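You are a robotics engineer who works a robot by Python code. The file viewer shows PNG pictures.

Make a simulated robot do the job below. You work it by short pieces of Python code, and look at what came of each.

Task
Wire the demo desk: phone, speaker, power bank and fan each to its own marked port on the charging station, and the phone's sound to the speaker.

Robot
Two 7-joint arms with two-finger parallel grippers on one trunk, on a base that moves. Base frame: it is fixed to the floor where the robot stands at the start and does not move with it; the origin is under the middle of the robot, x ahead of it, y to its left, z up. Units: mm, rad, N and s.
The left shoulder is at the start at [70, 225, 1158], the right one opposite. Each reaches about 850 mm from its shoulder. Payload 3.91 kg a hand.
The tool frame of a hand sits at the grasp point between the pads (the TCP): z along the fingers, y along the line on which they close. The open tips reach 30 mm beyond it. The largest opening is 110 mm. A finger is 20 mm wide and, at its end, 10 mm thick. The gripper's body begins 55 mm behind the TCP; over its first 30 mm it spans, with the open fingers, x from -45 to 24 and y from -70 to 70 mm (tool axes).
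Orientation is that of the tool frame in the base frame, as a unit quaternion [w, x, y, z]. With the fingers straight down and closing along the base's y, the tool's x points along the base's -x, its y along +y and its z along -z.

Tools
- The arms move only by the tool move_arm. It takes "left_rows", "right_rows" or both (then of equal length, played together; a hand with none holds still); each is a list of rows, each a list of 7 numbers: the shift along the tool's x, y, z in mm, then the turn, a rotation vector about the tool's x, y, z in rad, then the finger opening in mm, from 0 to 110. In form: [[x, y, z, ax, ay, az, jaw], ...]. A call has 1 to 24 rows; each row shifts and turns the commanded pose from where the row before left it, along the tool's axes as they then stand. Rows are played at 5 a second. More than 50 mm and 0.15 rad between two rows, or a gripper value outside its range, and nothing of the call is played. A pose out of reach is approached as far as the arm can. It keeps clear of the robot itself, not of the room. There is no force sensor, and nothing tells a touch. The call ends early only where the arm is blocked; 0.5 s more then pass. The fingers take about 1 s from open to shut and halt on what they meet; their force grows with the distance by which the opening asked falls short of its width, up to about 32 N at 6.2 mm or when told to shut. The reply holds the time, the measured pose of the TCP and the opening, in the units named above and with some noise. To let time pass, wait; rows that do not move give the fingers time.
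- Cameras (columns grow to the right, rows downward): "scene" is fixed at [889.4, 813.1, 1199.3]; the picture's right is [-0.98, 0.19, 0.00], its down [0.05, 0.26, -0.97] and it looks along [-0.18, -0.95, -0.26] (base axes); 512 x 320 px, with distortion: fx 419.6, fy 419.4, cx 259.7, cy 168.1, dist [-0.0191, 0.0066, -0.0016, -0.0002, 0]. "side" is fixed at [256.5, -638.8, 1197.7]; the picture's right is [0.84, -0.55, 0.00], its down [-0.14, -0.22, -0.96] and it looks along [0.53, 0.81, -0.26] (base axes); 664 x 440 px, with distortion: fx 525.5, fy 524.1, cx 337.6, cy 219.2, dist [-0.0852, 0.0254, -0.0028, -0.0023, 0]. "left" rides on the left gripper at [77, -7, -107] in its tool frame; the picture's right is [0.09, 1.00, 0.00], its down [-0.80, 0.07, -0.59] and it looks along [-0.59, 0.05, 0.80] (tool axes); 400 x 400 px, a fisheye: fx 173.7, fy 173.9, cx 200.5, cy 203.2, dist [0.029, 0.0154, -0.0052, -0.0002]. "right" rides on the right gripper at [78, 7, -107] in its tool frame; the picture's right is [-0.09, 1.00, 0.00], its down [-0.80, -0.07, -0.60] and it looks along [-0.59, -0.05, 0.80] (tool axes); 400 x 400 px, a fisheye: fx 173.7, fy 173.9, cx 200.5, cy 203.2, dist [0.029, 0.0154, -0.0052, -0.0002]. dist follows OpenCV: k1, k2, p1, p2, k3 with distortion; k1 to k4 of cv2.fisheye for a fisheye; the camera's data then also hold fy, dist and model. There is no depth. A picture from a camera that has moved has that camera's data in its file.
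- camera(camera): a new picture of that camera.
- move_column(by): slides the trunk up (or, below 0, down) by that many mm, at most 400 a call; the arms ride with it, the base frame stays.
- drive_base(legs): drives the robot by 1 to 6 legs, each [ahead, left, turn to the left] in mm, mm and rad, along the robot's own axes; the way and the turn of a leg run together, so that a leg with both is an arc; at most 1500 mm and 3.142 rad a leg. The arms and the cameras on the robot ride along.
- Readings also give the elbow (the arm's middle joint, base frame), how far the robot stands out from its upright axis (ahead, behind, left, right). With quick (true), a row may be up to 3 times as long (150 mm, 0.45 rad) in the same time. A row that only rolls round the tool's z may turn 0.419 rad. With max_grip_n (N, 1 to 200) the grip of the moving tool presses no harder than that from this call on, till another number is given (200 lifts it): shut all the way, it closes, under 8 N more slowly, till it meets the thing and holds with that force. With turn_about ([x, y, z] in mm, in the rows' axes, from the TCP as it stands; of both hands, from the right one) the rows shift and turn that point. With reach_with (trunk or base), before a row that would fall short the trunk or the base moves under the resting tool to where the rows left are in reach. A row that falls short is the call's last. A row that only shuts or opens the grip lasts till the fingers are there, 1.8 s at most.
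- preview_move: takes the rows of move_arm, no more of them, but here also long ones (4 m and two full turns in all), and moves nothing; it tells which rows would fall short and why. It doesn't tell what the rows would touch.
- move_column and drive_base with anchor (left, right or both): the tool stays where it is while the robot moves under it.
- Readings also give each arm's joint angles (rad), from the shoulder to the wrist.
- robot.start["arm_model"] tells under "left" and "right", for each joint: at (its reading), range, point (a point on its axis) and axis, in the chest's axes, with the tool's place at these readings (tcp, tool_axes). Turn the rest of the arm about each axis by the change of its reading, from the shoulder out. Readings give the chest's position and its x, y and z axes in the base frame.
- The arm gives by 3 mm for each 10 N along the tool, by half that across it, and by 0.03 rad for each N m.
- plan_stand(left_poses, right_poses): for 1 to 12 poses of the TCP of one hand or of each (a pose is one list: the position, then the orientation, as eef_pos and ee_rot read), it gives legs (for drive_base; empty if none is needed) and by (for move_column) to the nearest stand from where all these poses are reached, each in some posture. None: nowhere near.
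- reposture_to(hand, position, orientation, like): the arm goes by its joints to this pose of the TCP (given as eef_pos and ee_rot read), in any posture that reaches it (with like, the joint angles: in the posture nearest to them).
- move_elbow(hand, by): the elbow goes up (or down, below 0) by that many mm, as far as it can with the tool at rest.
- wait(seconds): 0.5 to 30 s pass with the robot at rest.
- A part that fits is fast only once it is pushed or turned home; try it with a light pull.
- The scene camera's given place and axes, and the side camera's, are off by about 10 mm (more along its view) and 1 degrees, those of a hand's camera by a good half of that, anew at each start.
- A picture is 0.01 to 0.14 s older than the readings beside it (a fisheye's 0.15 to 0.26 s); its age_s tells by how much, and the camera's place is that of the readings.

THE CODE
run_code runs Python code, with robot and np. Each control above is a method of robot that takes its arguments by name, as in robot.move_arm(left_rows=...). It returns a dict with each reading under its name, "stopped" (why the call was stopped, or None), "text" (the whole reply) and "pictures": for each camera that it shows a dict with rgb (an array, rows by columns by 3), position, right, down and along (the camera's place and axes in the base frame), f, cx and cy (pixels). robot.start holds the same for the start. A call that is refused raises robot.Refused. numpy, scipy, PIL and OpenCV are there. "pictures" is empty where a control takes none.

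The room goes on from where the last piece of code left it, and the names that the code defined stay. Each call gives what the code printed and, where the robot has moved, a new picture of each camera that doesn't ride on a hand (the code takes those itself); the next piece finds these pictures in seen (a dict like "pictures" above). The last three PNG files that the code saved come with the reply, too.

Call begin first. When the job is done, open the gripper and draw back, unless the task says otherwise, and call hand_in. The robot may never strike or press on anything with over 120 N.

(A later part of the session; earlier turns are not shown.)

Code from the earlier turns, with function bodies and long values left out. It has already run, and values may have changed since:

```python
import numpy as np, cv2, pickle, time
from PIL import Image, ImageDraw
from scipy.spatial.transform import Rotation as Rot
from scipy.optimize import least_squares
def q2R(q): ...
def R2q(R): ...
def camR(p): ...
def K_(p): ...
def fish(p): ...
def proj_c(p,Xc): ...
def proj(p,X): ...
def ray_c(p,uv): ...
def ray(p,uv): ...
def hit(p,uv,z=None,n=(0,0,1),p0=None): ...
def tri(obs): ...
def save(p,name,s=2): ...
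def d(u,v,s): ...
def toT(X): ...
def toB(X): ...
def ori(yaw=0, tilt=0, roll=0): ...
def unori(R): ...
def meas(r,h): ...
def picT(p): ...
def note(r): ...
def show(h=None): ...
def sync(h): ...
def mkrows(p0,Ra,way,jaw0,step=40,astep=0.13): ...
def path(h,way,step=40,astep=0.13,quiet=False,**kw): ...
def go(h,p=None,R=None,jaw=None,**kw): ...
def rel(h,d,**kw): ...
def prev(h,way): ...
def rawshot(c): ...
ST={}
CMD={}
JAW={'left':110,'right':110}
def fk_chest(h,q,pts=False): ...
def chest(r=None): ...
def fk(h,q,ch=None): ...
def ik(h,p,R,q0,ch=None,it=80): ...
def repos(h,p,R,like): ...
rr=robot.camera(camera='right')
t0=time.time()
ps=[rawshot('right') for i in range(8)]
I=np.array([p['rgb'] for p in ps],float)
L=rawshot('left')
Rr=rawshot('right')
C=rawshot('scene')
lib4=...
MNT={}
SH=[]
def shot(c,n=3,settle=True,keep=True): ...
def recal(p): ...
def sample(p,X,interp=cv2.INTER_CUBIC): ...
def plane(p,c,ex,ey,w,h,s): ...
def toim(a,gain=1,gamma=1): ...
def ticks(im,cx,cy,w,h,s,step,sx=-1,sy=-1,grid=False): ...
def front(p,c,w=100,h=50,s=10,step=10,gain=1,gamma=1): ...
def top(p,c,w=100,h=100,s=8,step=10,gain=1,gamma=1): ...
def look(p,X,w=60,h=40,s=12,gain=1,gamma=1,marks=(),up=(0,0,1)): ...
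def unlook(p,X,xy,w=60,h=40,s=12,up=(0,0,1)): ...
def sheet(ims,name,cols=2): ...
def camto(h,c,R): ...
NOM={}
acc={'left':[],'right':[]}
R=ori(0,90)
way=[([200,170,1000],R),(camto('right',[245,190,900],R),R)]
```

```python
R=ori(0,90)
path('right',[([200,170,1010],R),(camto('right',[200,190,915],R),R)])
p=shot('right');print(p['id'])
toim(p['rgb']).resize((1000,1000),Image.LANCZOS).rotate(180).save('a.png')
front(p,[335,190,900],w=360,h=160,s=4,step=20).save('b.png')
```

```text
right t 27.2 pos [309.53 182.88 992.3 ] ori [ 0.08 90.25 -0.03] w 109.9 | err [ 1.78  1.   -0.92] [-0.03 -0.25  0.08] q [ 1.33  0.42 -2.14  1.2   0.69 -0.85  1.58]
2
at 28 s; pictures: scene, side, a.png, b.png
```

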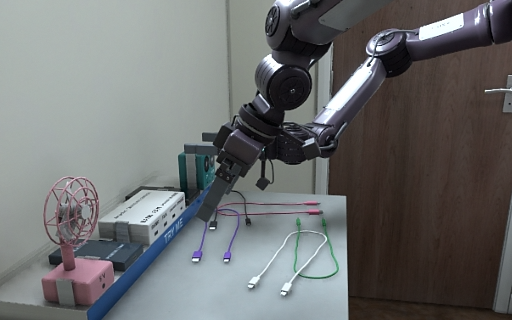

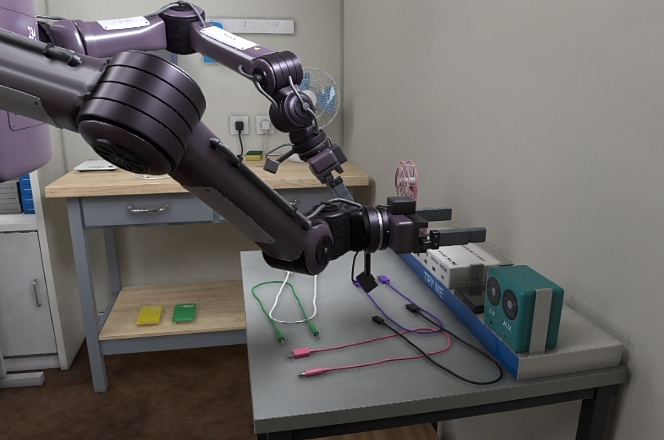

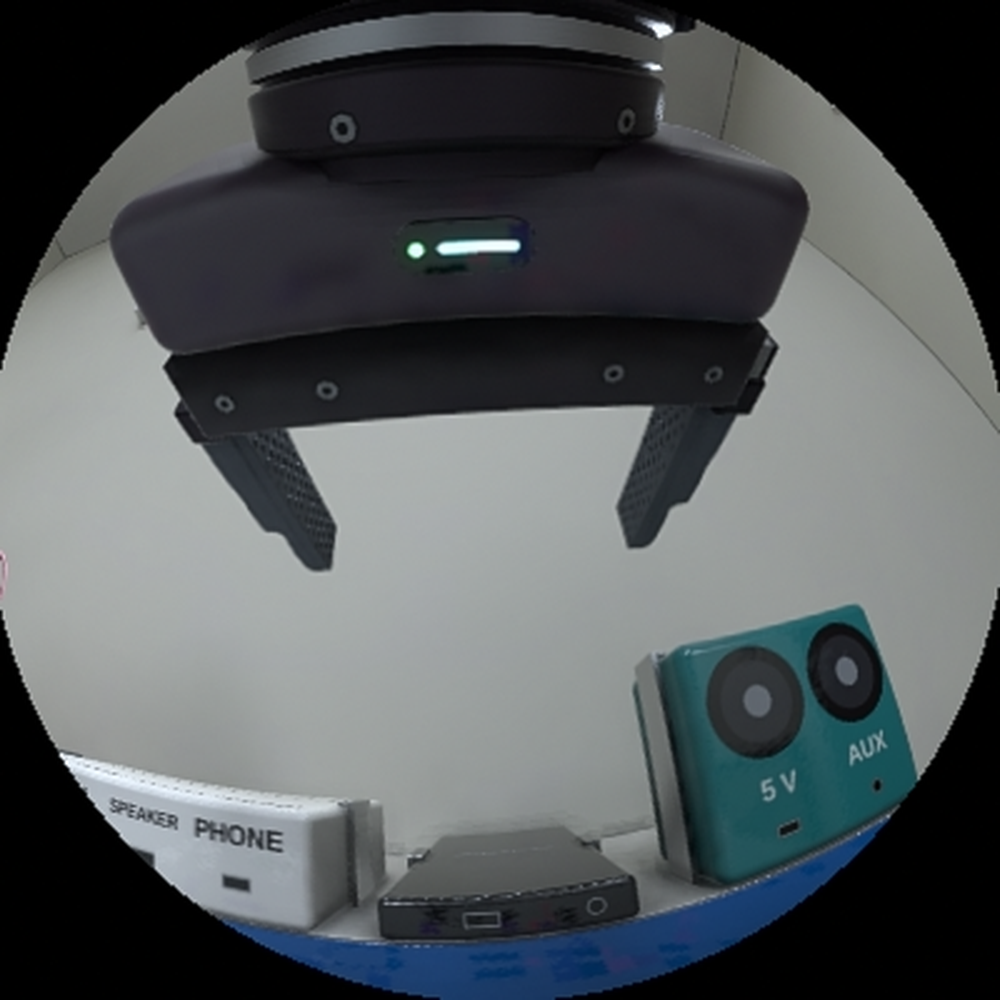

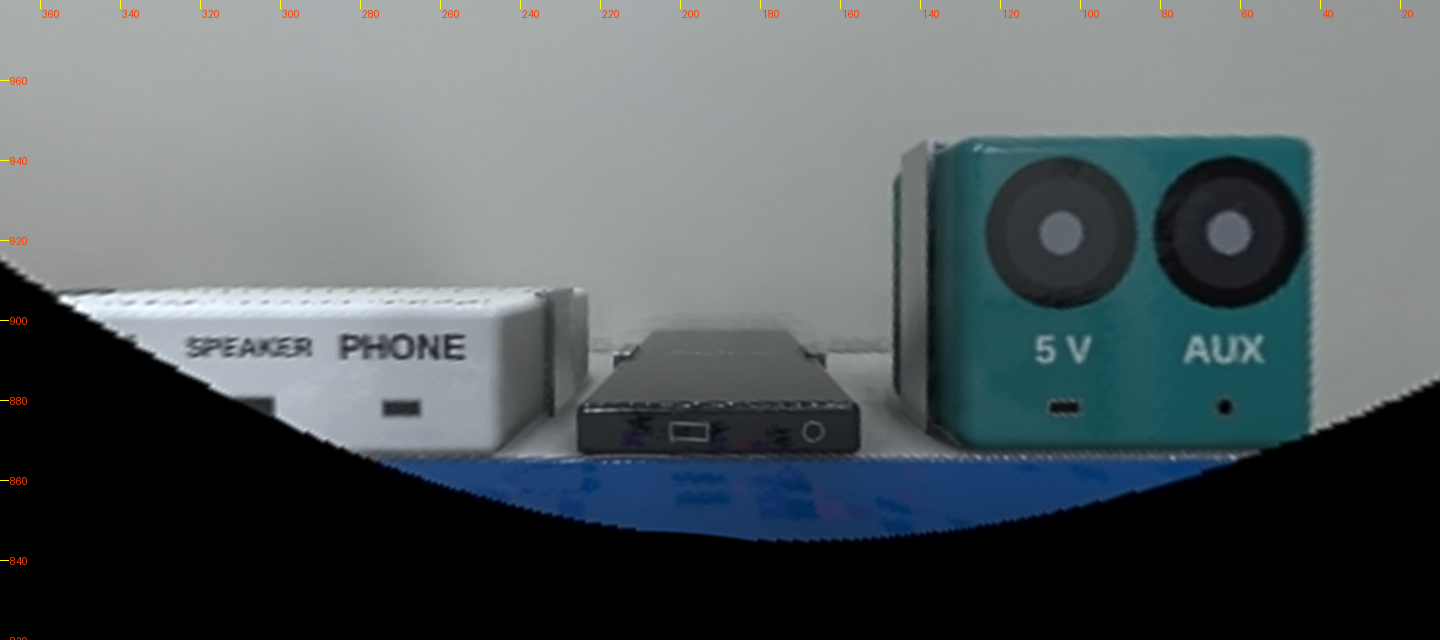

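```python
go('left',[120,580,1050],ori(0,30),quiet=True)
ids=[]
for c,t in [([255,85,902],90),([262,185,899],90),([262,290,892],88),([262,370,892],88)]:
    R=ori(0,t); go('right',camto('right',c,R),R); p=shot('right',4); ids.append(p['id'])
print(ids)
sheet([front(SH[i],[335,v,882],w=90,h=45,s=10,step=5,gamma=0.7) for i,v in zip(ids,[85,185,290,370])],'a.png')
```

```text
right t 30.9 pos [363.12  77.48 979.6 ] ori [ 0.07 90.17 -0.05] w 109.9 | err [ 0.37  0.6  -0.62] [-0.05 -0.17  0.07] q [ 1.28  0.47 -2.1   0.91  0.6  -0.56  1.76]
right t 32.5 pos [372.08 179.68 977.1 ] ori [-0.19 90.27 -0.11] w 109.9 | err [ 2.34  2.8  -0.12] [-0.11 -0.27 -0.19] q [ 1.24  0.25 -2.05  0.79  0.54 -0.66  1.73]
right t 34.7 pos [371.82 281.5  966.8 ] ori [ 0.07 87.89 -0.16] w 109.9 | err [-0.59 -0.38  0.39] [-0.16  0.11  0.07] q [ 1.16 -0.04 -1.98  0.5   0.42 -0.66  1.74]
right t 36.7 pos [373.11 333.57 969.  ] ori [-0.01 88.19 -0.02] w 109.9 | err [  0.7  -28.31   2.59] [-0.02 -0.19 -0.01] q [ 1.17 -0.33 -2.45  0.16  0.   -0.66  2.38]
[3, 4, 5, 6]
at 37 s; pictures: scene, side, a.png
```

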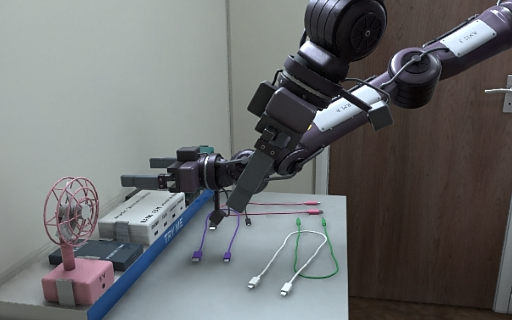

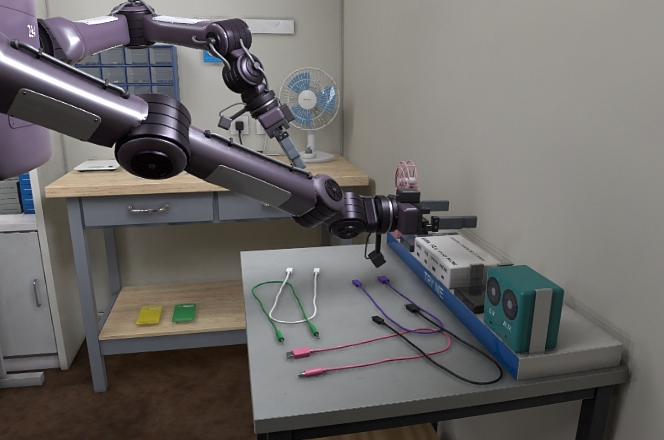

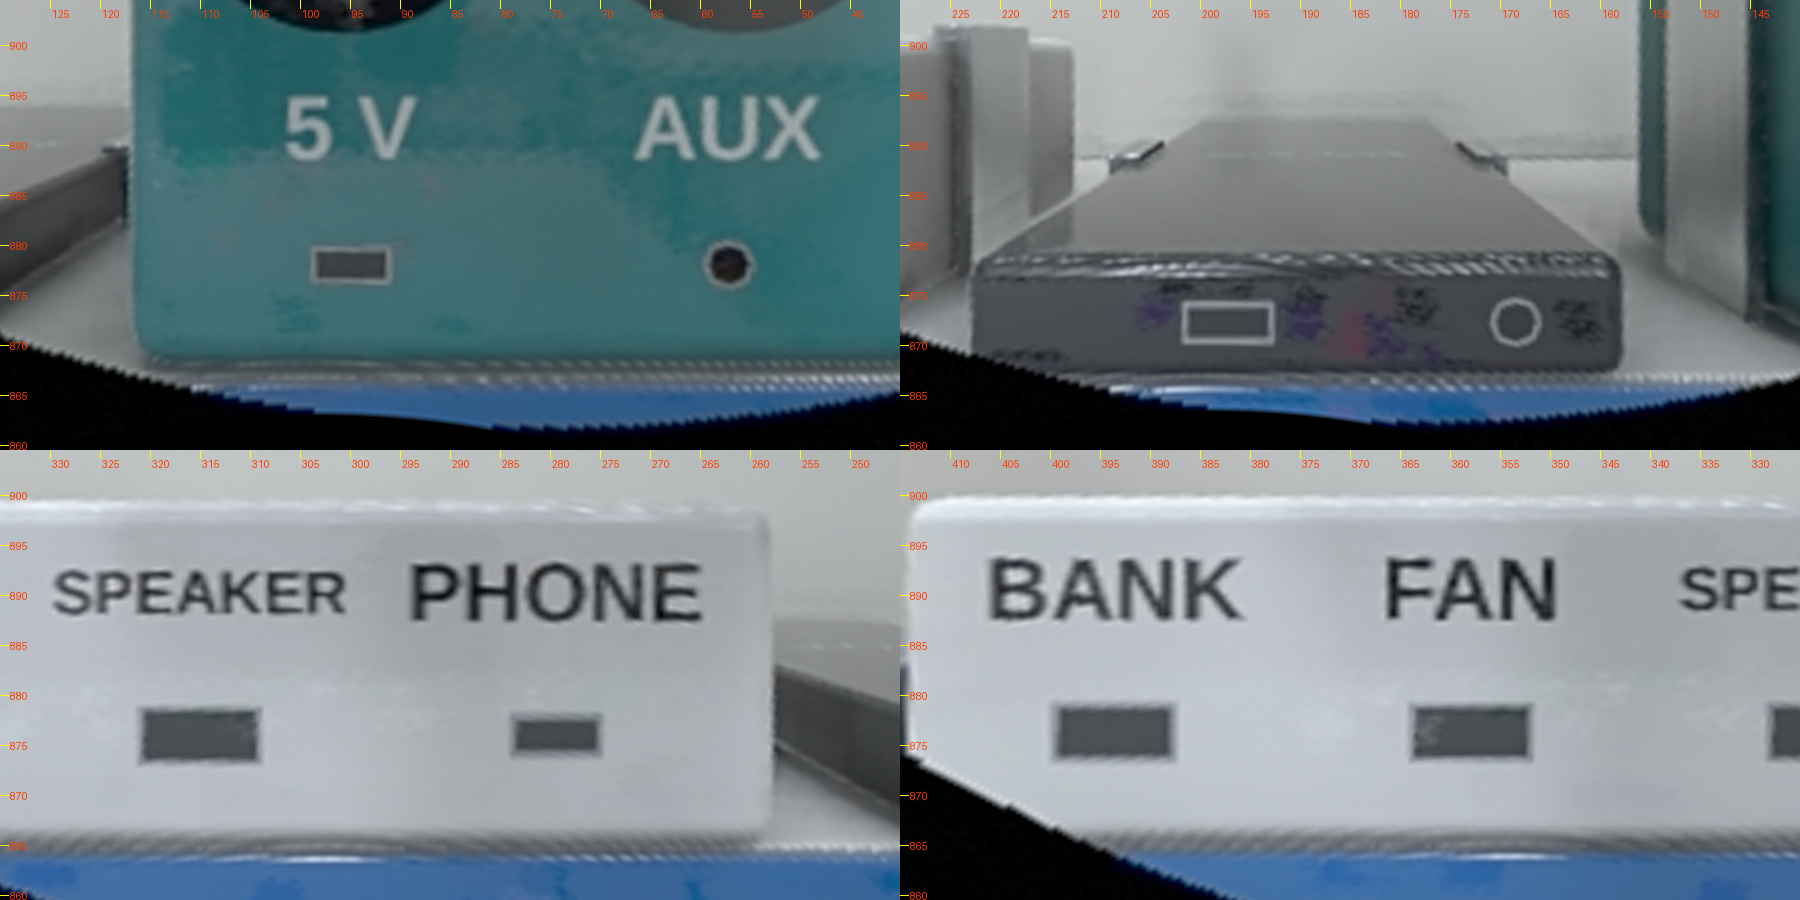

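```python
r=go('right',CMD['right'][0]+[-80,-30,30]); print(r['text'])
```

```text
right t 38.7 pos [290.9 302.4 998.8] ori [-0.01 88.03 -0.05] w 109.9 | err [ -1.51 -29.48   2.39] [-0.05 -0.03 -0.01] q [ 1.52  0.09 -2.32  1.19  0.18 -1.13  2.15]
t: 38.7
left_eef_pos: [787.0, 331.4, 1051.1]
left_ee_rot: [0.253, 0.184, 0.948, -0.051]
left_width: 110.0
left_joint angles: [2.063, 1.049, -2.077, 1.941, -1.068, -0.201, 2.416]
left_elbow: [550.4, 643.7, 1328.4]
right_eef_pos: [840.0, 7.4, 998.8]
right_ee_rot: [0.682, 0.137, 0.706, -0.133]
right_width: 109.9
right_joint angles: [1.52, 0.094, -2.318, 1.194, 0.185, -1.129, 2.149]
right_elbow: [421.1, -77.3, 1229.3]
right joints allow a turn about the tool's z of: [2.793, -5.934]
trunk travel left (down, up): [-753.0, 187.0]
robot x, y, heading: [167.5, 286.3, -0.388]
stands out: [757.0, 265.0, 555.0, 315.0]
chest position: [173.9, 283.8, 1257.4]
chest axes: [[0.9273, -0.3743, -0.005], [0.3743, 0.9273, -0.0018], [0.0053, -0.0002, 1.0]]
at 39 s; pictures: scene, side
```

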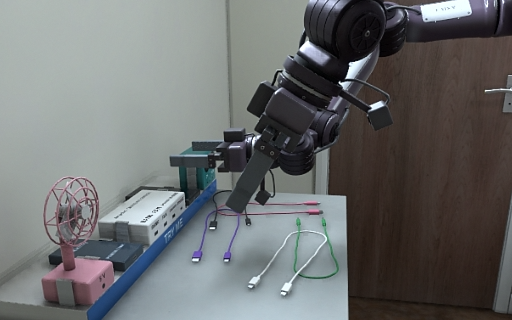

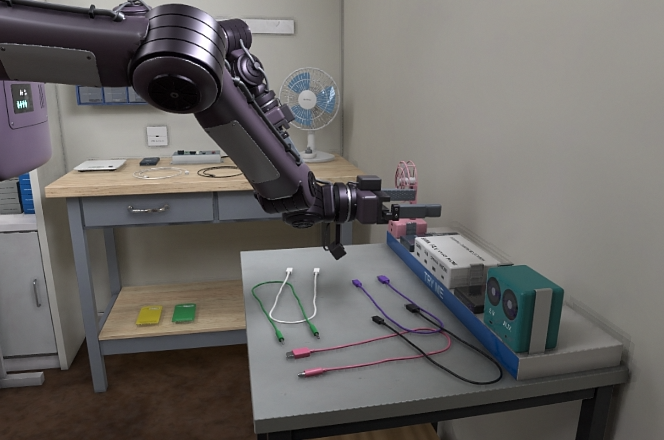

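```python
lib5 = r'''
def path(h,way,step=40,astep=0.13,quiet=False,**kw):
    rows,p,R,j=mkrows(*CMD[h],way,JAW[h],step,astep)
    for i in range(0,len(rows),24):
        r=note(robot.move_arm(**{h+'_rows':rows[i:i+24]},**kw))
        extra=[l for l in r['text'].split('\n') if not l.startswith(('t:','left_','right_','trunk travel','robot x','stands out','chest','left joints allow','right joints allow'))]
        if extra: print('NOTE',extra)
        if r['stopped'] or any('short' in l for l in extra):
            print('STOPPED',r['stopped']); JAW[h]=j; sync(h); show(h); raise RuntimeError('stopped')
    CMD[h]=(p,R);JAW[h]=j
    e=np.linalg.norm(meas(r,h)[0]-p)
    if not quiet or e>6: show(h)
    if e>10: sync(h); raise RuntimeError('large error')
    return r
'''
open('/workdir/lib5.py','w').write(lib5); exec(lib5)
sync('right')
go('right',[170,200,1000],ori(0,45))
r=note(robot.drive_base(legs=[[70,0,0]])); note(robot.wait(seconds=1)); sync('left');sync('right');show();print(chest()[0])
```

```text
right t 41.0 pos [171.33 198.98 998.9 ] ori [-0.08 44.98  0.29] w 109.9 | err [ 1.33 -1.02 -1.1 ] [ 0.29  0.02 -0.08] q [ 1.32  0.65 -1.44  1.76 -1.06 -0.86  2.39]
left t 43.8 pos [ 189.44  582.6  1051.5 ] ori [ 0.09 30.04 -0.21] w 110.0 | err [0. 0. 0.] [0. 0. 0.] q [ 2.06  1.05 -2.08  1.94 -1.07 -0.2   2.42]
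right t 43.8 pos [242.1  199.75 997.9 ] ori [ 0.02 44.99  0.25] w 109.9 | err [0. 0. 0.] [0. 0. 0.] q [ 1.32  0.66 -1.44  1.76 -1.06 -0.86  2.39]
[-359.72  306.24 1257.1 ]
at 44 s; pictures: scene, side
```

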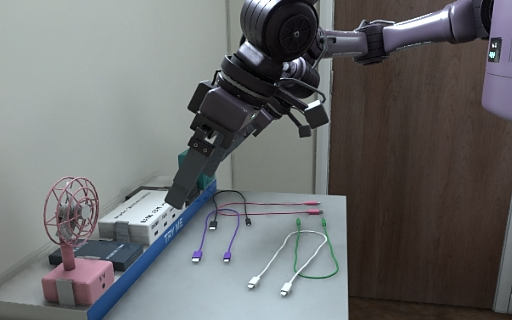

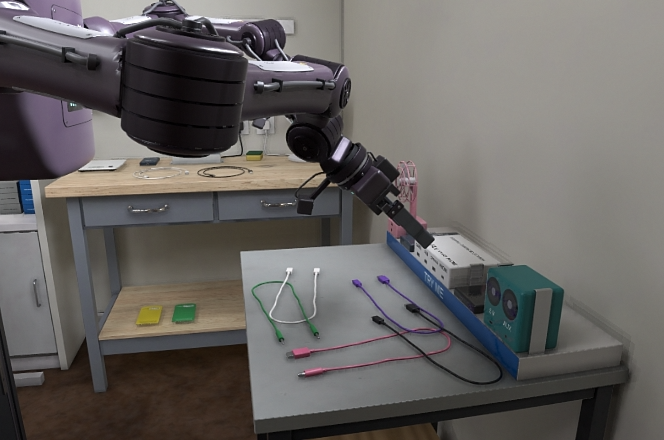

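```python
lib6 = r'''
BOX={'table':([-5,-5,0],[490,620,832]),'riser':([333,20,0],[490,603,866]),'speaker':([336,28,0],[410,127,948]),'phone':([336,155,0],[480,228,882]),
 'station':([336,250,0],[440,424,903]),'bank':([336,432,0],[470,510,887]),'fanbase':([336,520,0],[410,595,905]),'fanhead':([345,505,900],[410,625,1048]),'wall':([490,-500,0],[900,1200,2500])}
def boxpts(lo,hi,st=12):
    g=[np.linspace(a,b,max(2,int(np.ceil((b-a)/st))+1)) for a,b in zip(lo,hi)]
    return np.array(np.meshgrid(*g)).reshape(3,-1).T
def handpts(h,w):
    s=1 if h=='right' else -1
    return {'fing':np.vstack([boxpts([-10,w/2,0],[10,w/2+10,30]),boxpts([-10,-w/2-10,0],[10,-w/2,30]),boxpts([-10,w/2,-55],[10,w/2+15,0]),boxpts([-10,-w/2-15,-55],[10,-w/2,0])]),
     'body':np.vstack([boxpts([-45,-70,-135],[28,70,-55],20),boxpts([-45,-50,-235],[45,50,-135],25)]),'cam':boxpts([60,7*s-20,-140],[105,7*s+20,-95])}
def clear(h,p,R,w=None,skip=()):
    out=[]
    for n,P in handpts(h,JAW[h] if w is None else w).items():
        X=P@R.T+p
        for b,(lo,hi) in BOX.items():
            if (n,b) in skip: continue
            dd=np.maximum(np.array(lo)-X,X-np.array(hi)); dist=np.where(dd.max(1)>0,np.linalg.norm(np.maximum(dd,0),axis=1),dd.max(1)).min()
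            out.append((round(float(dist),1),n,b))
    return min(out)
def hand2hand(h,p,R,w=None):
    from scipy.spatial import cKDTree
    o='left' if h=='right' else 'right'
    A=np.vstack(list(handpts(h,JAW[h] if w is None else w).values()))@R.T+p
    B=np.vstack(list(handpts(o,JAW[o]).values()))@CMD[o][1].T+CMD[o][0]
    return round(float(cKDTree(B).query(A)[0].min()),1)
def interp(h,way,n=8,start=None):
    p,R=start or CMD[h];out=[];w=JAW[h]
    for x in way:
        p1=np.array(x[0],float) if x[0] is not None else p;R1=x[1] if x[1] is not None else R
        if len(x)>2 and x[2] is not None: w=x[2]
        rv=Rot.from_matrix(R.T@R1).as_rotvec()
        for s in np.linspace(0,1,n+1)[1:]: out.append((p+(p1-p)*s,R@Rot.from_rotvec(rv*s).as_matrix(),w))
        p,R=p1,R1
    return out
def check(h,way,skip=()):
    L=interp(h,way); return min(clear(h,p,R,w,skip) for p,R,w in L),min(hand2hand(h,p,R,w) for p,R,w in L)
def safe(h,way,m=10,skip=(),hh=25,**kw):
    c,d2=check(h,way,skip)
    if c[0]<m or d2<hh: raise RuntimeError('clearance %s %s'%(c,d2))
    t=prev(h,way)
    if 'every row is in reach' not in t: raise RuntimeError(t)
    return path(h,way,**kw)
'''
open('/workdir/lib6.py','w').write(lib6); exec(lib6)
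safe('left',[([100,640,1100],ori(0,30))],quiet=True)
CAL={'left':[],'right':[]}
views=[([270,330,900],ori(0,30)),([260,330,900],ori(0,55,20)),([260,300,910],ori(30,50,-15)),([260,330,920],ori(-30,45,0)),
       ([260,250,910],ori(0,10)),([260,190,900],ori(0,30)),([270,100,900],ori(0,35)),([260,140,920],ori(25,55,0)),([260,160,920],ori(-25,50,15))]
for p,R in views:
    try: safe('right',[(p,R)],m=12)
    except RuntimeError as e: print('skip',p,e); continue
    CAL['right'].append(shot('right',3)['id'])
print(CAL)
sheet([toim(SH[i]['rgb']).rotate(180) for i in CAL['right']],'a.png',3)
```

```text
right t 46.9 pos [271.3  331.15 900.2 ] ori [-0.33 30.13  0.04] w 109.9 | err [1.3  1.15 0.2 ] [ 0.04 -0.13 -0.33] q [ 1.24  0.1  -1.45  1.05 -1.06 -0.71  2.28]
right t 48.8 pos [260.31 330.59 900.3 ] ori [-0.15 54.87 19.86] w 109.9 | err [0.31 0.59 0.3 ] [-0.14  0.12 -0.11] q [ 1.23  0.37 -1.81  1.48 -0.15 -0.87  2.23]
right t 51.2 pos [262.3  301.09 912.2 ] ori [ 30.37  50.07 -14.83] w 109.9 | err [2.3  1.09 2.2 ] [0.18 0.03 0.39] q [ 1.51  0.39 -2.06  1.55 -0.33 -0.67  1.81]
right t 54.4 pos [261.64 331.57 919.5 ] ori [-30.2   45.08   0.23] w 109.9 | err [ 1.64  1.57 -0.5 ] [ 0.16 -0.18 -0.2 ] q [ 1.05 -0.07 -1.19  0.97 -1.04 -1.42  2.54]
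right t 56.8 pos [260.7  250.62 909.8 ] ori [ 0.01  9.95 -0.05] w 109.9 | err [ 0.7   0.62 -0.2 ] [-0.05  0.05  0.01] q [ 1.12  0.08 -0.86  0.79 -1.47 -0.86  2.  ]
right t 58.3 pos [259.9  190.65 901.6 ] ori [-0.42 30.2  -0.29] w 109.9 | err [-0.1   0.65  1.6 ] [-0.29 -0.2  -0.42] q [ 0.91  0.47 -0.98  1.4  -1.09 -0.91  1.93]
right t 60.5 pos [270.4  100.09 899.2 ] ori [ 0.05 35.07  0.17] w 109.9 | err [ 0.4   0.09 -0.8 ] [ 0.17 -0.07  0.05] q [ 0.85  0.72 -0.97  1.5  -0.88 -0.78  1.75]
right t 62.4 pos [257.91 139.8  921.8 ] ori [25.02 55.17 -0.41] w 109.9 | err [-2.09 -0.2   1.8 ] [-0.3  -0.33  0.02] q [ 0.76  0.92 -1.13  1.69 -0.29 -0.41  1.24]
right t 64.9 pos [259.4  160.68 920.3 ] ori [-25.24  50.05  15.22] w 109.9 | err [-0.6   0.68  0.3 ] [ 0.18 -0.14 -0.26] q [ 0.67  0.61 -1.06  1.67 -0.01 -1.19  1.64]
{'left': [], 'right': [7, 8, 9, 10, 11, 12, 13, 14, 15]}
at 65 s; pictures: scene, side, a.png
```

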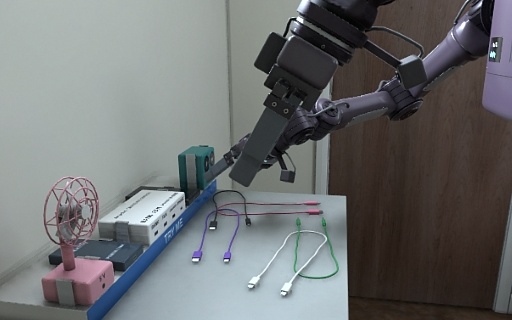

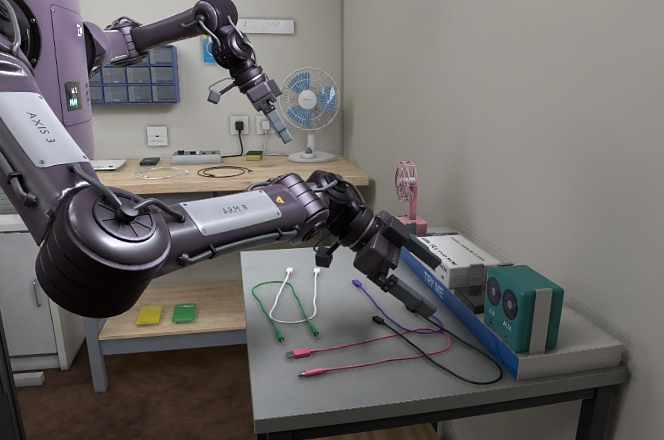

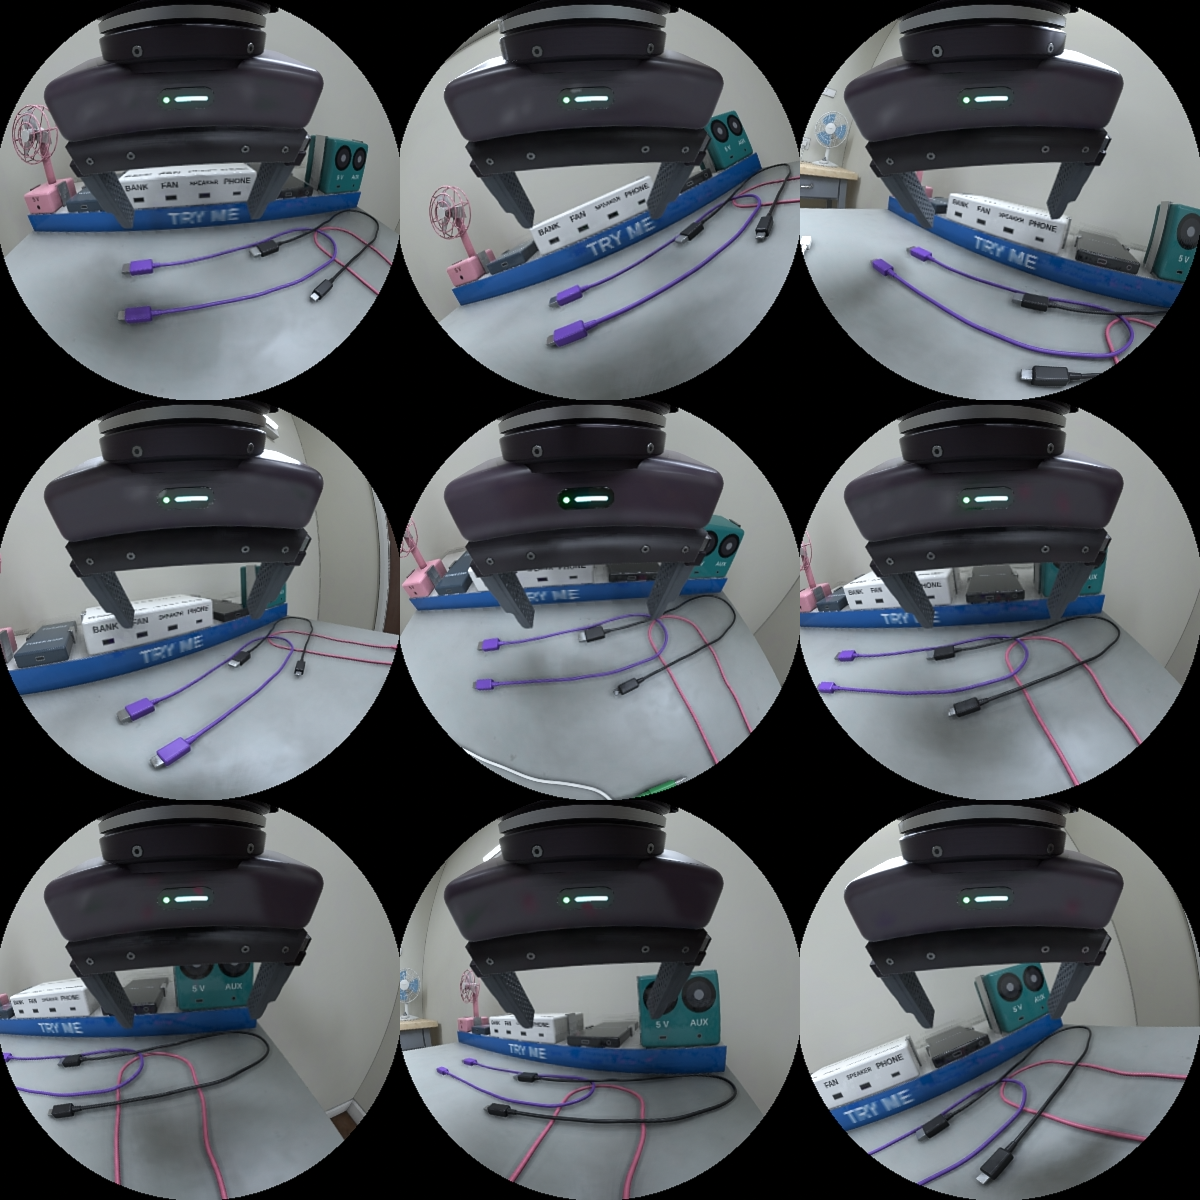

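```python
safe('right',[([200,100,1000],ori(0,40)),([120,-20,1060],ori(0,30))],quiet=True)
safe('left',[([200,450,1000],ori(0,30))],quiet=True)
views=[([270,330,900],ori(0,30)),([260,330,900],ori(0,55,-20)),([260,370,910],ori(-30,50,15)),([260,330,920],ori(30,45,0)),
       ([260,400,910],ori(0,10)),([260,470,900],ori(0,30)),([260,560,900],ori(0,40)),([260,500,920],ori(-25,55,0)),([260,490,920],ori(25,50,-15))]
for p,R in views:
    try: safe('left',[(p,R)],m=12)
    except RuntimeError as e: print('skip',p,e); continue
    CAL['left'].append(shot('left',3)['id'])
R=ori(-35,85)
for c,R in [([220,540,900],ori(0,75)),([255,480,895],ori(-25,88)),([262,380,892],ori(0,88))]:
    try: safe('left',[(camto('left',c,R),R)],m=12)
    except RuntimeError as e: print('skip',c,e); continue
    CAL['left'].append(shot('left',4)['id'])
print(CAL)
sheet([toim(SH[i]['rgb']).rotate(180) for i in CAL['left']],'a.png',4)
```

```text
left t 72.8 pos [270.7  331.02 897.6 ] ori [ 0.17 29.97 -0.  ] w 110.0 | err [ 0.7   1.02 -2.4 ] [-0.    0.03  0.17] q [ 1.57  0.15 -2.02  1.23 -0.91 -0.32  2.66]
left t 74.9 pos [261.16 330.08 897.8 ] ori [ -0.09  54.9  -19.97] w 110.0 | err [ 1.16  0.08 -2.2 ] [ 0.03  0.1  -0.13] q [ 1.43  0.41 -2.09  1.55 -0.12 -0.8   2.45]
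left t 77.2 pos [259.82 368.36 906.9 ] ori [-29.89  49.89  15.07] w 110.0 | err [-0.18 -1.64 -3.1 ] [0.12 0.05 0.14] q [ 1.57  0.5  -2.19  1.61 -0.22 -0.62  1.78]
left t 79.9 pos [261.34 327.78 919.  ] ori [30.23 44.8   0.08] w 110.0 | err [ 1.34 -2.22 -1.  ] [-0.03  0.21  0.23] q [ 1.04  0.05 -1.19  1.08 -1.17 -1.39  2.63]
left t 82.9 pos [260.38 400.08 908.8 ] ori [-0.09 10.15  0.11] w 110.0 | err [ 0.38  0.08 -1.2 ] [ 0.11 -0.15 -0.09] q [ 1.15  0.2  -0.98  0.88 -1.47 -0.72  2.03]
left t 84.4 pos [261.36 469.72 896.9 ] ori [ 0.11 30.06  0.27] w 110.0 | err [ 1.36 -0.28 -3.1 ] [ 0.27 -0.06  0.11] q [ 0.93  0.59 -1.02  1.43 -1.06 -0.81  1.9 ]
left t 86.1 pos [260.52 560.41 900.4 ] ori [ 0.31 40.    0.05] w 110.0 | err [0.52 0.41 0.4 ] [0.05 0.   0.31] q [ 0.84  0.89 -1.07  1.6  -0.69 -0.69  1.7 ]
left t 87.9 pos [257.08 500.35 921.2 ] ori [-25.07  55.     0.2 ] w 110.0 | err [-2.92  0.35  1.2 ] [ 0.18 -0.08 -0.07] q [ 0.79  0.98 -1.18  1.68 -0.29 -0.34  1.26]
left t 90.2 pos [261.2  489.61 918.6 ] ori [ 25.31  49.96 -14.72] w 110.0 | err [ 1.2  -0.39 -1.4 ] [0.24 0.15 0.3 ] q [ 0.67  0.7  -1.04  1.7  -0.14 -1.13  1.75]
skip [220, 540, 900] clearance (-24.2, 'fing', 'fanhead') 347.8
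skip [255, 480, 895] clearance (-12.9, 'fing', 'fanhead') 346.2
skip [262, 380, 892] clearance (10.9, 'fing', 'fanhead') 287.6
{'left': [16, 17, 18, 19, 20, 21, 22, 23, 24], 'right': [7, 8, 9, 10, 11, 12, 13, 14, 15]}
at 91 s; pictures: scene, side, a.png
```

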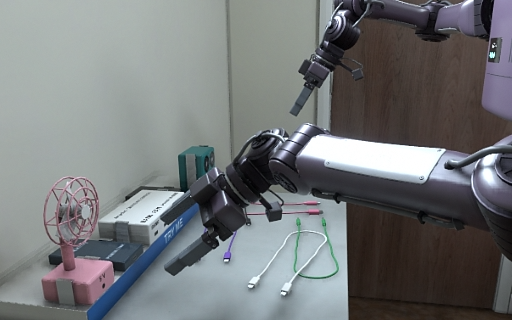

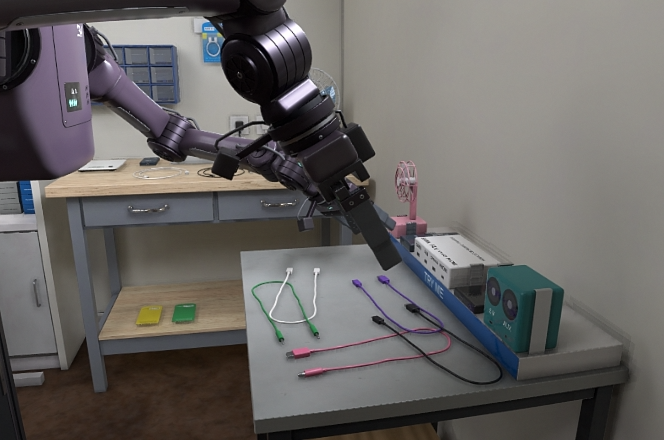

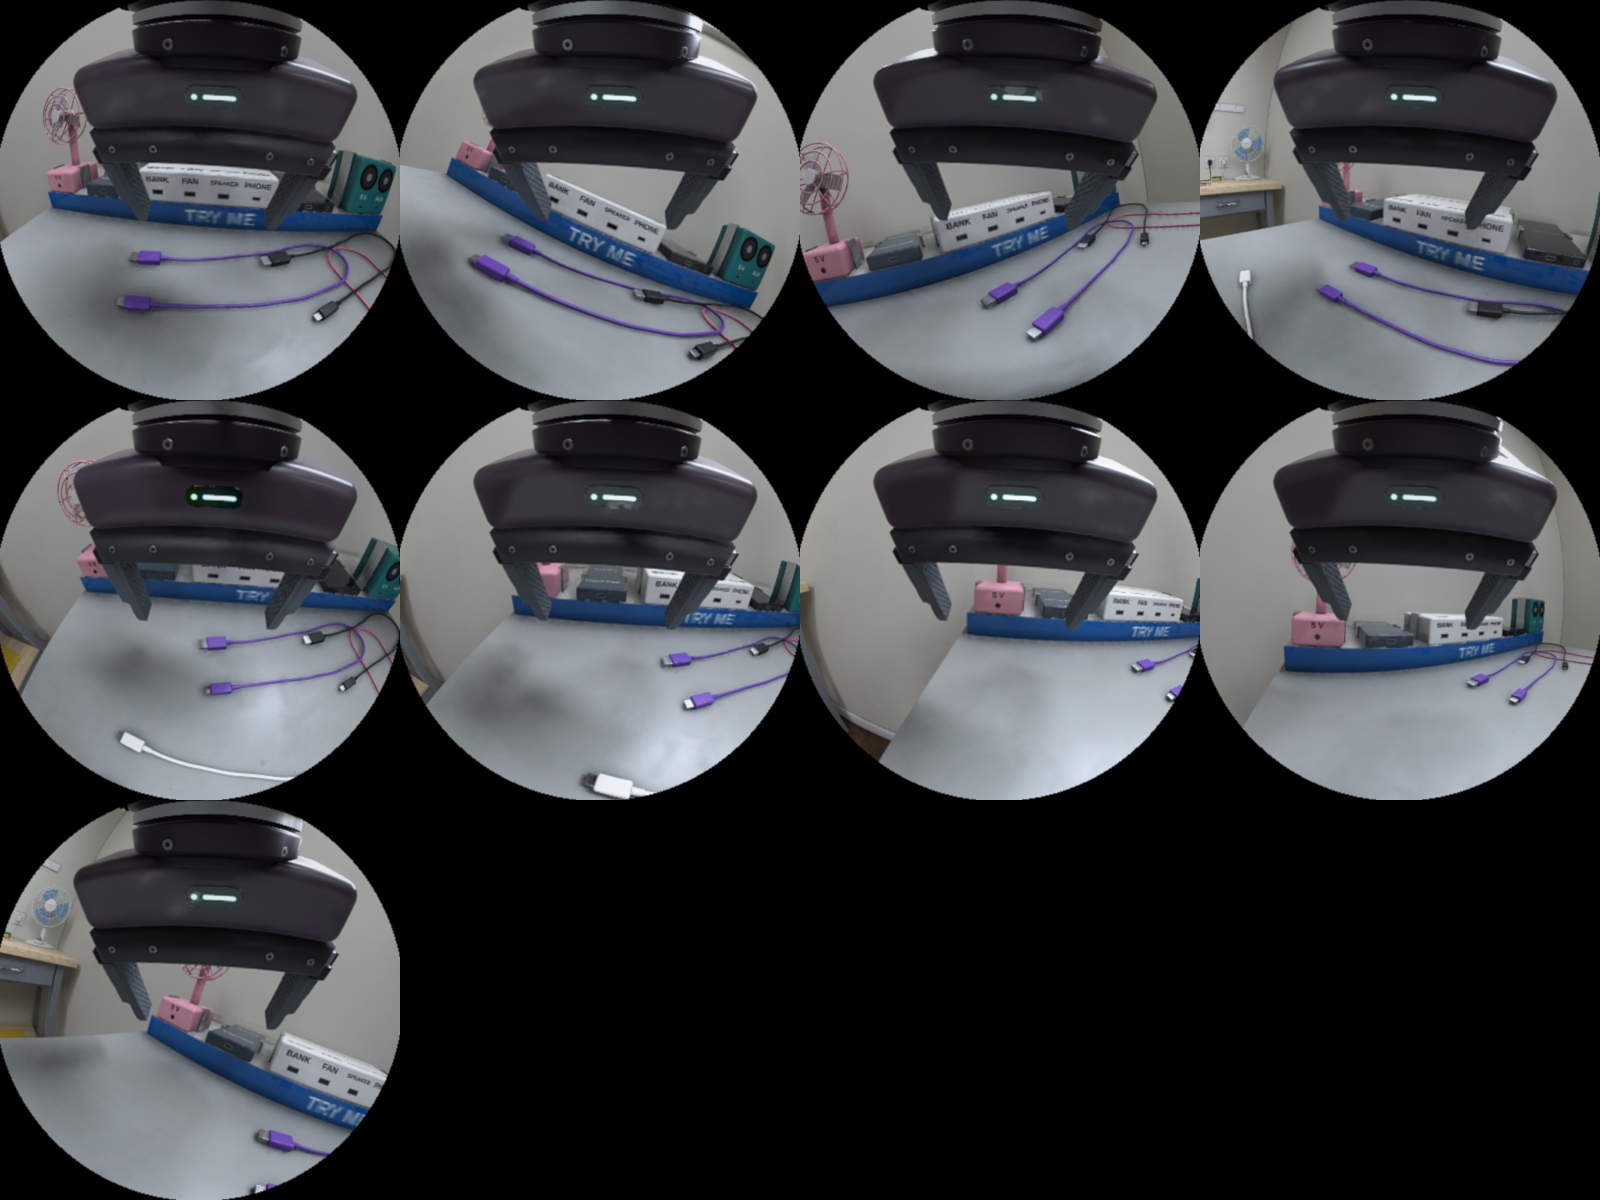

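```python
safe('left',[([230,480,980],ori(0,70),10)],quiet=True)
for c,R in [([195,555,895],ori(0,72)),([200,500,900],ori(0,80)),([250,460,895],ori(-10,88)),([262,380,892],ori(0,88))]:
    try: safe('left',[(camto('left',c,R),R)],m=12)
    except RuntimeError as e: print('skip',c,e); continue
    CAL['left'].append(shot('left',4)['id'])
print(CAL)
sheet([front(SH[i],[338,v,882],w=90,h=45,s=10,step=5,gamma=0.7) for i,v in zip(CAL['left'][-4:],[555,480,470,380])],'a.png')
safe('left',[([230,430,1000],ori(0,60))],quiet=True)
```

```text
skip [195, 555, 895] clearance (-6.4, 'fing', 'fanhead') 370.1
skip [200, 500, 900] clearance (-4.2, 'fing', 'fanhead') 363.2
left t 94.6 pos [359.05 443.62 966.8 ] ori [-10.03  87.67   0.18] w 9.3 | err [ 0.91 -3.19 -1.31] [ 0.23  0.29 -0.03] q [ 1.02  0.58 -1.7   1.26  0.67 -0.44  1.25]
left t 96.5 pos [371.72 380.79 964.9 ] ori [ 0.07 87.71  0.3 ] w 9.3 | err [ 0.92 -5.   -0.21] [0.3  0.29 0.08] q [ 1.    0.32 -1.68  1.08  0.75 -0.67  1.16]
{'left': [16, 17, 18, 19, 20, 21, 22, 23, 24, 25, 26], 'right': [7, 8, 9, 10, 11, 12, 13, 14, 15]}
at 99 s; pictures: scene, side, a.png
```

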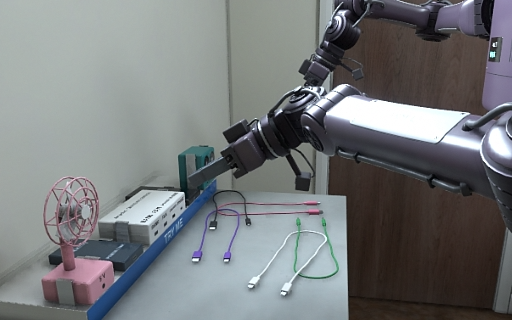

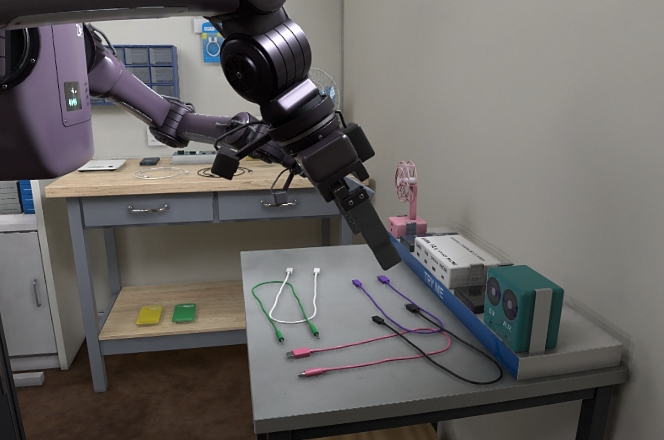

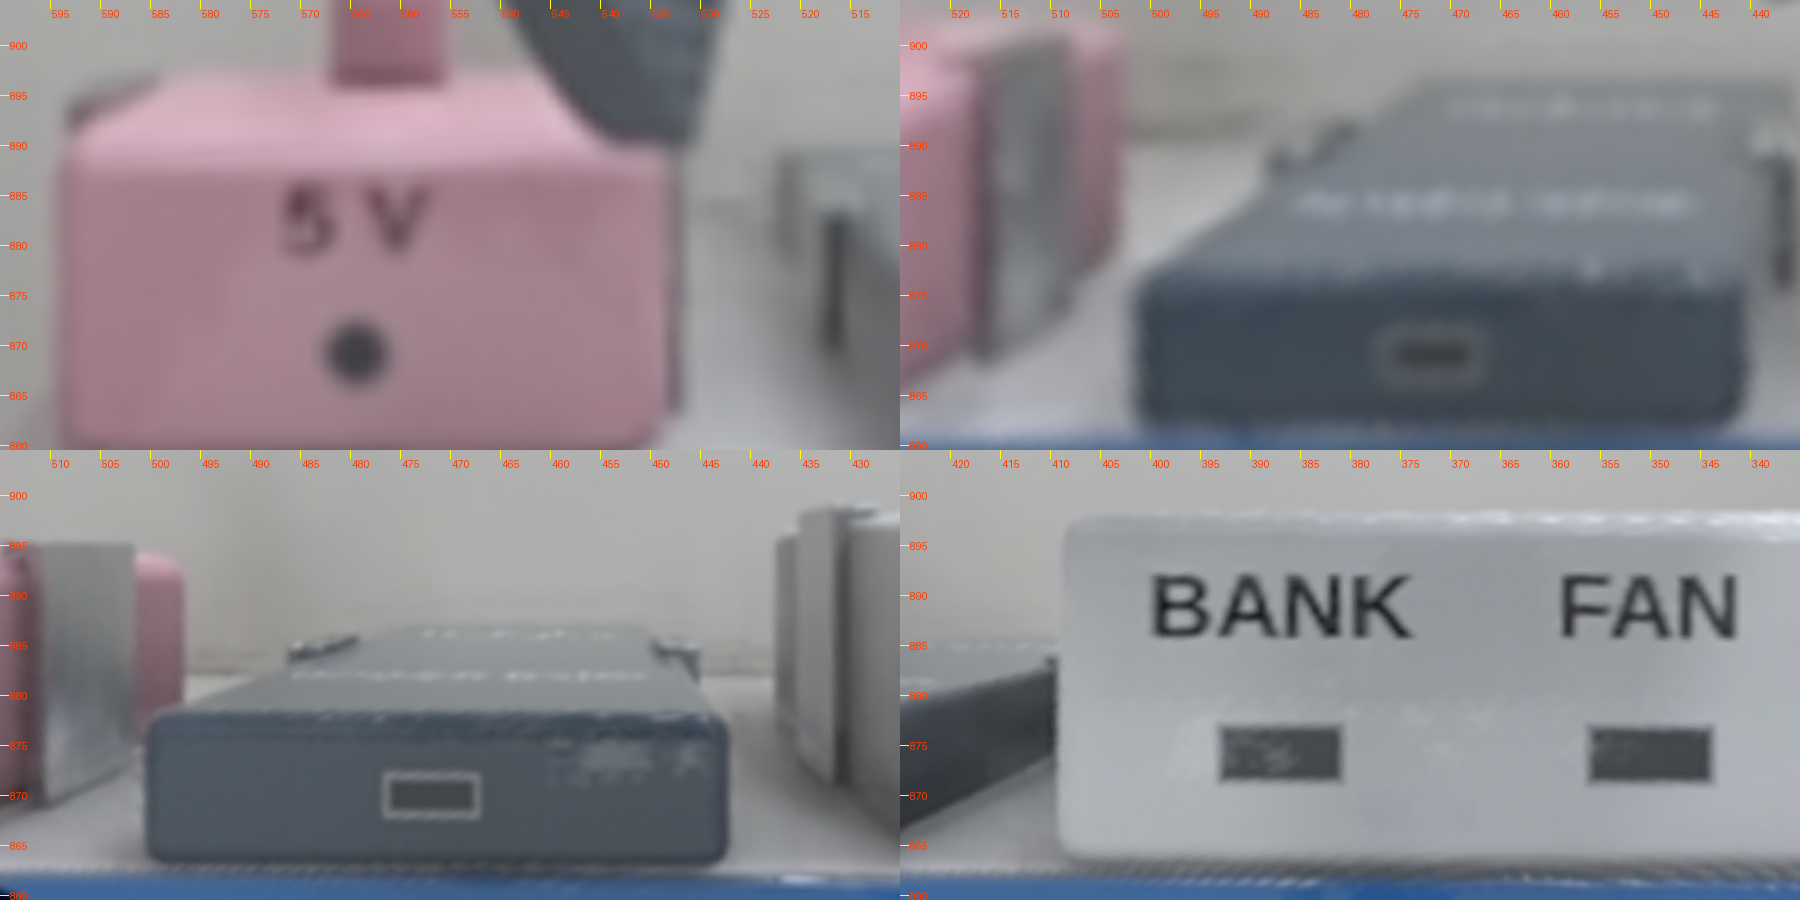

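```python
lib7 = r'''
def gray(a): return np.ascontiguousarray(a.mean(2).astype(np.float32))
def fpatch(p,c,w,h,s=4): return gray(plane(p,c,(0,-1,0),(0,0,-1),w,h,s))
def peak(M):
    y,x=np.unravel_index(np.argmax(M),M.shape); sc=M[y,x]
    if y in(0,M.shape[0]-1) or x in(0,M.shape[1]-1): return x,y,-1
    dx=(M[y,x-1]-M[y,x+1])/(2*(M[y,x-1]-2*sc+M[y,x+1])+1e-12); dy=(M[y-1,x]-M[y+1,x])/(2*(M[y-1,x]-2*sc+M[y+1,x])+1e-12)
    return x+dx,y+dy,float(sc)
def fmatch(T,p,c,w,h,rad,s=4,ref_d=75):
    c=np.array(c,float); D=np.linalg.norm(c-p['position']); sig=np.sqrt(max(D**2-ref_d**2,1))/173.7*0.6*s
    Tb=cv2.GaussianBlur(T,(0,0),max(sig,0.3),borderType=cv2.BORDER_REPLICATE)
    I=fpatch(p,c,w+2*rad,h+2*rad,s); M=cv2.matchTemplate(I,Tb,cv2.TM_CCOEFF_NORMED); x,y,sc=peak(M)
    return c+np.array([0,-(x/s-rad),-(y/s-rad)]),sc
def symcenter(p,c,w,h,s=8):
    c=np.array(c,float)
    for i in range(3):
        T=fpatch(p,c,w,h,s)[::-1,::-1].copy(); I=fpatch(p,c,w+4,h+4,s)
        x,y,sc=peak(cv2.matchTemplate(I,T,cv2.TM_CCOEFF_NORMED)); c=c+0.5*np.array([0,-(x/s-2),-(y/s-2)])
    return c
'''
open('/workdir/lib7.py','w').write(lib7); exec(lib7)
F={'micro':(3,[335,95,878],14,9),'aux':(3,[335,57.2,878.2],10,10),'t5v':(3,[335,95,892],18,10),'taux':(3,[335,57,892],22,10),
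'phC':(4,[335,197.2,872.2],14,7),'phJ':(4,[335,168.5,872.3],9,7),
'sSPK':(5,[335,315,876],18,10),'sPH':(5,[335,279.4,876],14,10),'tSPK':(5,[335,315,890.3],32,9),'tPH':(5,[335,279.5,890.3],32,9),
'sBANK':(26,[338,387,874.2],18,10),'sFAN':(26,[338,349.9,874.1],18,10),'tBANK':(26,[338,387,888.8],30,10),'tFAN':(26,[338,350,888.8],24,10),
'bankC':(25,[338,471.8,870],15,9),'fanB':(23,[338,564.4,869.2],12,12),'tfan':(23,[338,564.4,882.5],18,9)}
REF={}
for n,(i,c,w,h) in F.items():
    c2=symcenter(SH[i],c,w,h) if n[0]!='t' else np.array(c,float)
    REF[n]=(i,proj(SH[i],c2)[0],w,h); 
X={n:hit(SH[i],uv,n=(1,0,0),p0=(339,0,0)) for n,(i,uv,w,h) in REF.items()}
def collect(rad,thr,ids):
    O=[]
    for n,(i,uv,w,h) in REF.items():
        c=hit(SH[i],uv,n=(1,0,0),p0=X[n]); T=fpatch(SH[i],c,w,h); rd=np.linalg.norm(c-SH[i]['position'])
        for j in ids:
            p=SH[j]; dv=X[n]-p['position']; D=np.linalg.norm(dv)
            if D>300 or dv[0]/D<0.55: continue
            q=proj(p,X[n])[0]
            if np.hypot(q[0]-200,q[1]-200)>190 or q[1]>235: continue
            c2,sc=fmatch(T,p,X[n],w,h,rad,ref_d=rd)
            if sc>thr: O.append((n,j,proj(p,c2)[0],sc))
    return O
def BA(O,poseS=(0.15,0.0005),loss='soft_l1'):
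    names=list(X); ids=sorted({o[1] for o in O}); x0=np.r_[np.zeros(12),np.concatenate([X[n] for n in names]),np.zeros(6*len(ids))]
    by={j:[o for o in O if o[1]==j] for j in ids}; nb=12+3*len(names)
    def mounts(x): return {h:(NOM[h][0]+x[6*k:6*k+3],Rot.from_rotvec(x[6*k+3:6*k+6]/100).as_matrix()@NOM[h][1]) for k,h in enumerate(['left','right'])}
    def f(x,split=False):
        M=mounts(x); P=x[12:nb].reshape(-1,3); res=[]
        for k,j in enumerate(ids):
            p=SH[j];tp,tR=p['tcp'];m=M[p['cam']];e=x[nb+6*k:nb+6*k+6]
            tp=tp+e[:3]*poseS[0]; tR=Rot.from_rotvec(e[3:]*poseS[1]).as_matrix()@tR
            Y=P[[names.index(o[0]) for o in by[j]]]
            res.append((proj_c(p,(Y-(tp+tR@m[0]))@(tR@m[1]))-np.array([o[2] for o in by[j]])).ravel())
        if split: return dict(zip(ids,res))
        return np.r_[np.concatenate(res)/0.2,x[:12]/np.tile([6,6,6,1.2,1.2,1.2],2),x[nb:],(x[12:nb]-x0[12:nb])/20]
    r=least_squares(f,x0,loss=loss,f_scale=1.5,max_nfev=40)
    MNT.update(mounts(r.x))
    for n,P in zip(names,r.x[12:nb].reshape(-1,3)): X[n]=P
    for p in SH: recal(p)
    res=f(r.x,True); allr=np.concatenate(list(res.values()))
    print('n',len(O),'med abs',np.median(np.abs(allr)),'rms',allr.std(),'mount',r.x[:12])
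    return r,res,ids,nb
ids=[i for i in range(2,len(SH))]
O=collect(12,0.85,ids); O=[o for o in O if o[0][0]=='t' or o[0] in('sSPK','sPH','sBANK','sFAN','fanB')]
r,res,ii,nb=BA(O,loss='cauchy')
for it in range(2):
    O=collect(4,0.8,ids); r,res,ii,nb=BA(O)
for n in X: print(n,X[n],sum(o[0]==n for o in O))
for k,j in enumerate(ii): print(j,len(res[j])//2,round(res[j].std(),2),r.x[nb+6*k:nb+6*k+6])
```

```text
n 111 med abs 0.06681357741400262 rms 0.17090008598813544 mount [ 4.26  5.77 -4.09 -0.79 -0.19  0.07  5.04 -6.95 -4.52  1.12  0.04 -0.08]
n 139 med abs 0.08642970113530168 rms 0.16785246210046875 mount [ 4.    6.19 -4.11 -0.54 -0.23 -0.14  4.69 -7.49 -4.41  0.82 -0.07 -0.24]
n 140 med abs 0.08892056368330259 rms 0.1666843418018691 mount [ 3.99  6.13 -4.12 -0.54 -0.23 -0.13  4.72 -7.53 -4.4   0.82 -0.09 -0.23]
micro [339.    95.32 876.7 ] 0
aux [339.    55.59 876.75] 0
t5v [343.81  86.58 885.54] 6
taux [342.7   42.37 885.73] 5
phC [339.   197.7  870.66] 0
phJ [339.   167.33 870.74] 0
sSPK [344.25 310.82 868.3 ] 16
sPH [343.83 268.67 868.46] 15
tSPK [344.39 310.98 885.28] 13
tPH [344.05 268.91 885.43] 13
sBANK [345.02 395.15 868.14] 16
sFAN [344.53 352.93 868.22] 17
tBANK [345.2  395.34 885.  ] 15
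tFAN [344.83 352.92 885.07] 14
bankC [339.   472.   869.68] 0
fanB [346.07 574.17 867.2 ] 5
tfan [346.41 574.25 881.03] 5
2 4 0.15 [-1.2   1.27 -5.51 -0.01  0.56  0.3 ]
3 2 0.08 [ -0.36 -10.28   0.07  -0.49   0.12   0.06]
4 1 0.13 [-0.98 -0.82 -0.24 -0.15  0.24 -0.19]
5 6 0.06 [ 0.81 -2.47  0.59 -0.32 -0.17 -0.02]
6 8 0.08 [ 4.6   2.88 -2.69  0.89 -0.59 -0.03]
7 8 0.15 [ 1.64 -7.11  6.53  0.15 -0.47 -0.56]
8 8 0.18 [-1.19  0.58 -4.46 -0.08  0.49  0.16]
9 8 0.08 [ 0.1  -0.07  1.8   0.01 -0.35  0.02]
10 6 0.08 [ 0.71  0.11  1.06  0.2  -0.35  0.02]
11 2 0.29 [-0.51  4.39 -0.25  0.18  0.14  0.48]
12 2 0.07 [-0.06 -0.27 -0.84 -0.44  0.21 -0.04]
13 4 0.23 [ 0.24  2.12 -0.62 -0.2   0.13  0.33]
14 4 0.17 [ 0.71 -1.82  3.51 -0.2  -0.5  -0.53]
15 8 0.31 [ 6.32  1.34  0.24  0.95 -0.26  0.2 ]
16 8 0.18 [ 0.6  -0.55 -0.9  -0.15  0.15 -0.16]
17 8 0.09 [-0.18 -1.24  2.04 -0.2  -0.34 -0.3 ]
18 10 0.16 [ 3.96  1.42  0.01 -1.12 -0.14  0.12]
19 7 0.15 [-0.54  0.69  1.42  0.17 -0.21  0.31]
20 5 0.19 [-2.44 -0.18 -8.61  0.17  0.64 -0.29]
21 4 0.13 [-1.36 -0.6  -2.23  0.36  0.44 -0.73]
22 4 0.09 [-0.81 -0.22 -2.05  0.29  0.42 -0.35]
23 5 0.11 [ 1.57  0.65  3.67 -0.05 -0.62  0.52]
24 8 0.15 [-0.39  3.38  3.73  0.23 -0.36  0.52]
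25 4 0.03 [-1.87 -1.82 -1.51 -0.15  0.31 -0.22]
26 6 0.08 [-0.57 -0.2   1.31 -0.23  0.23 -0.03]
at 99 s; pictures: none, as the robot has not moved
```

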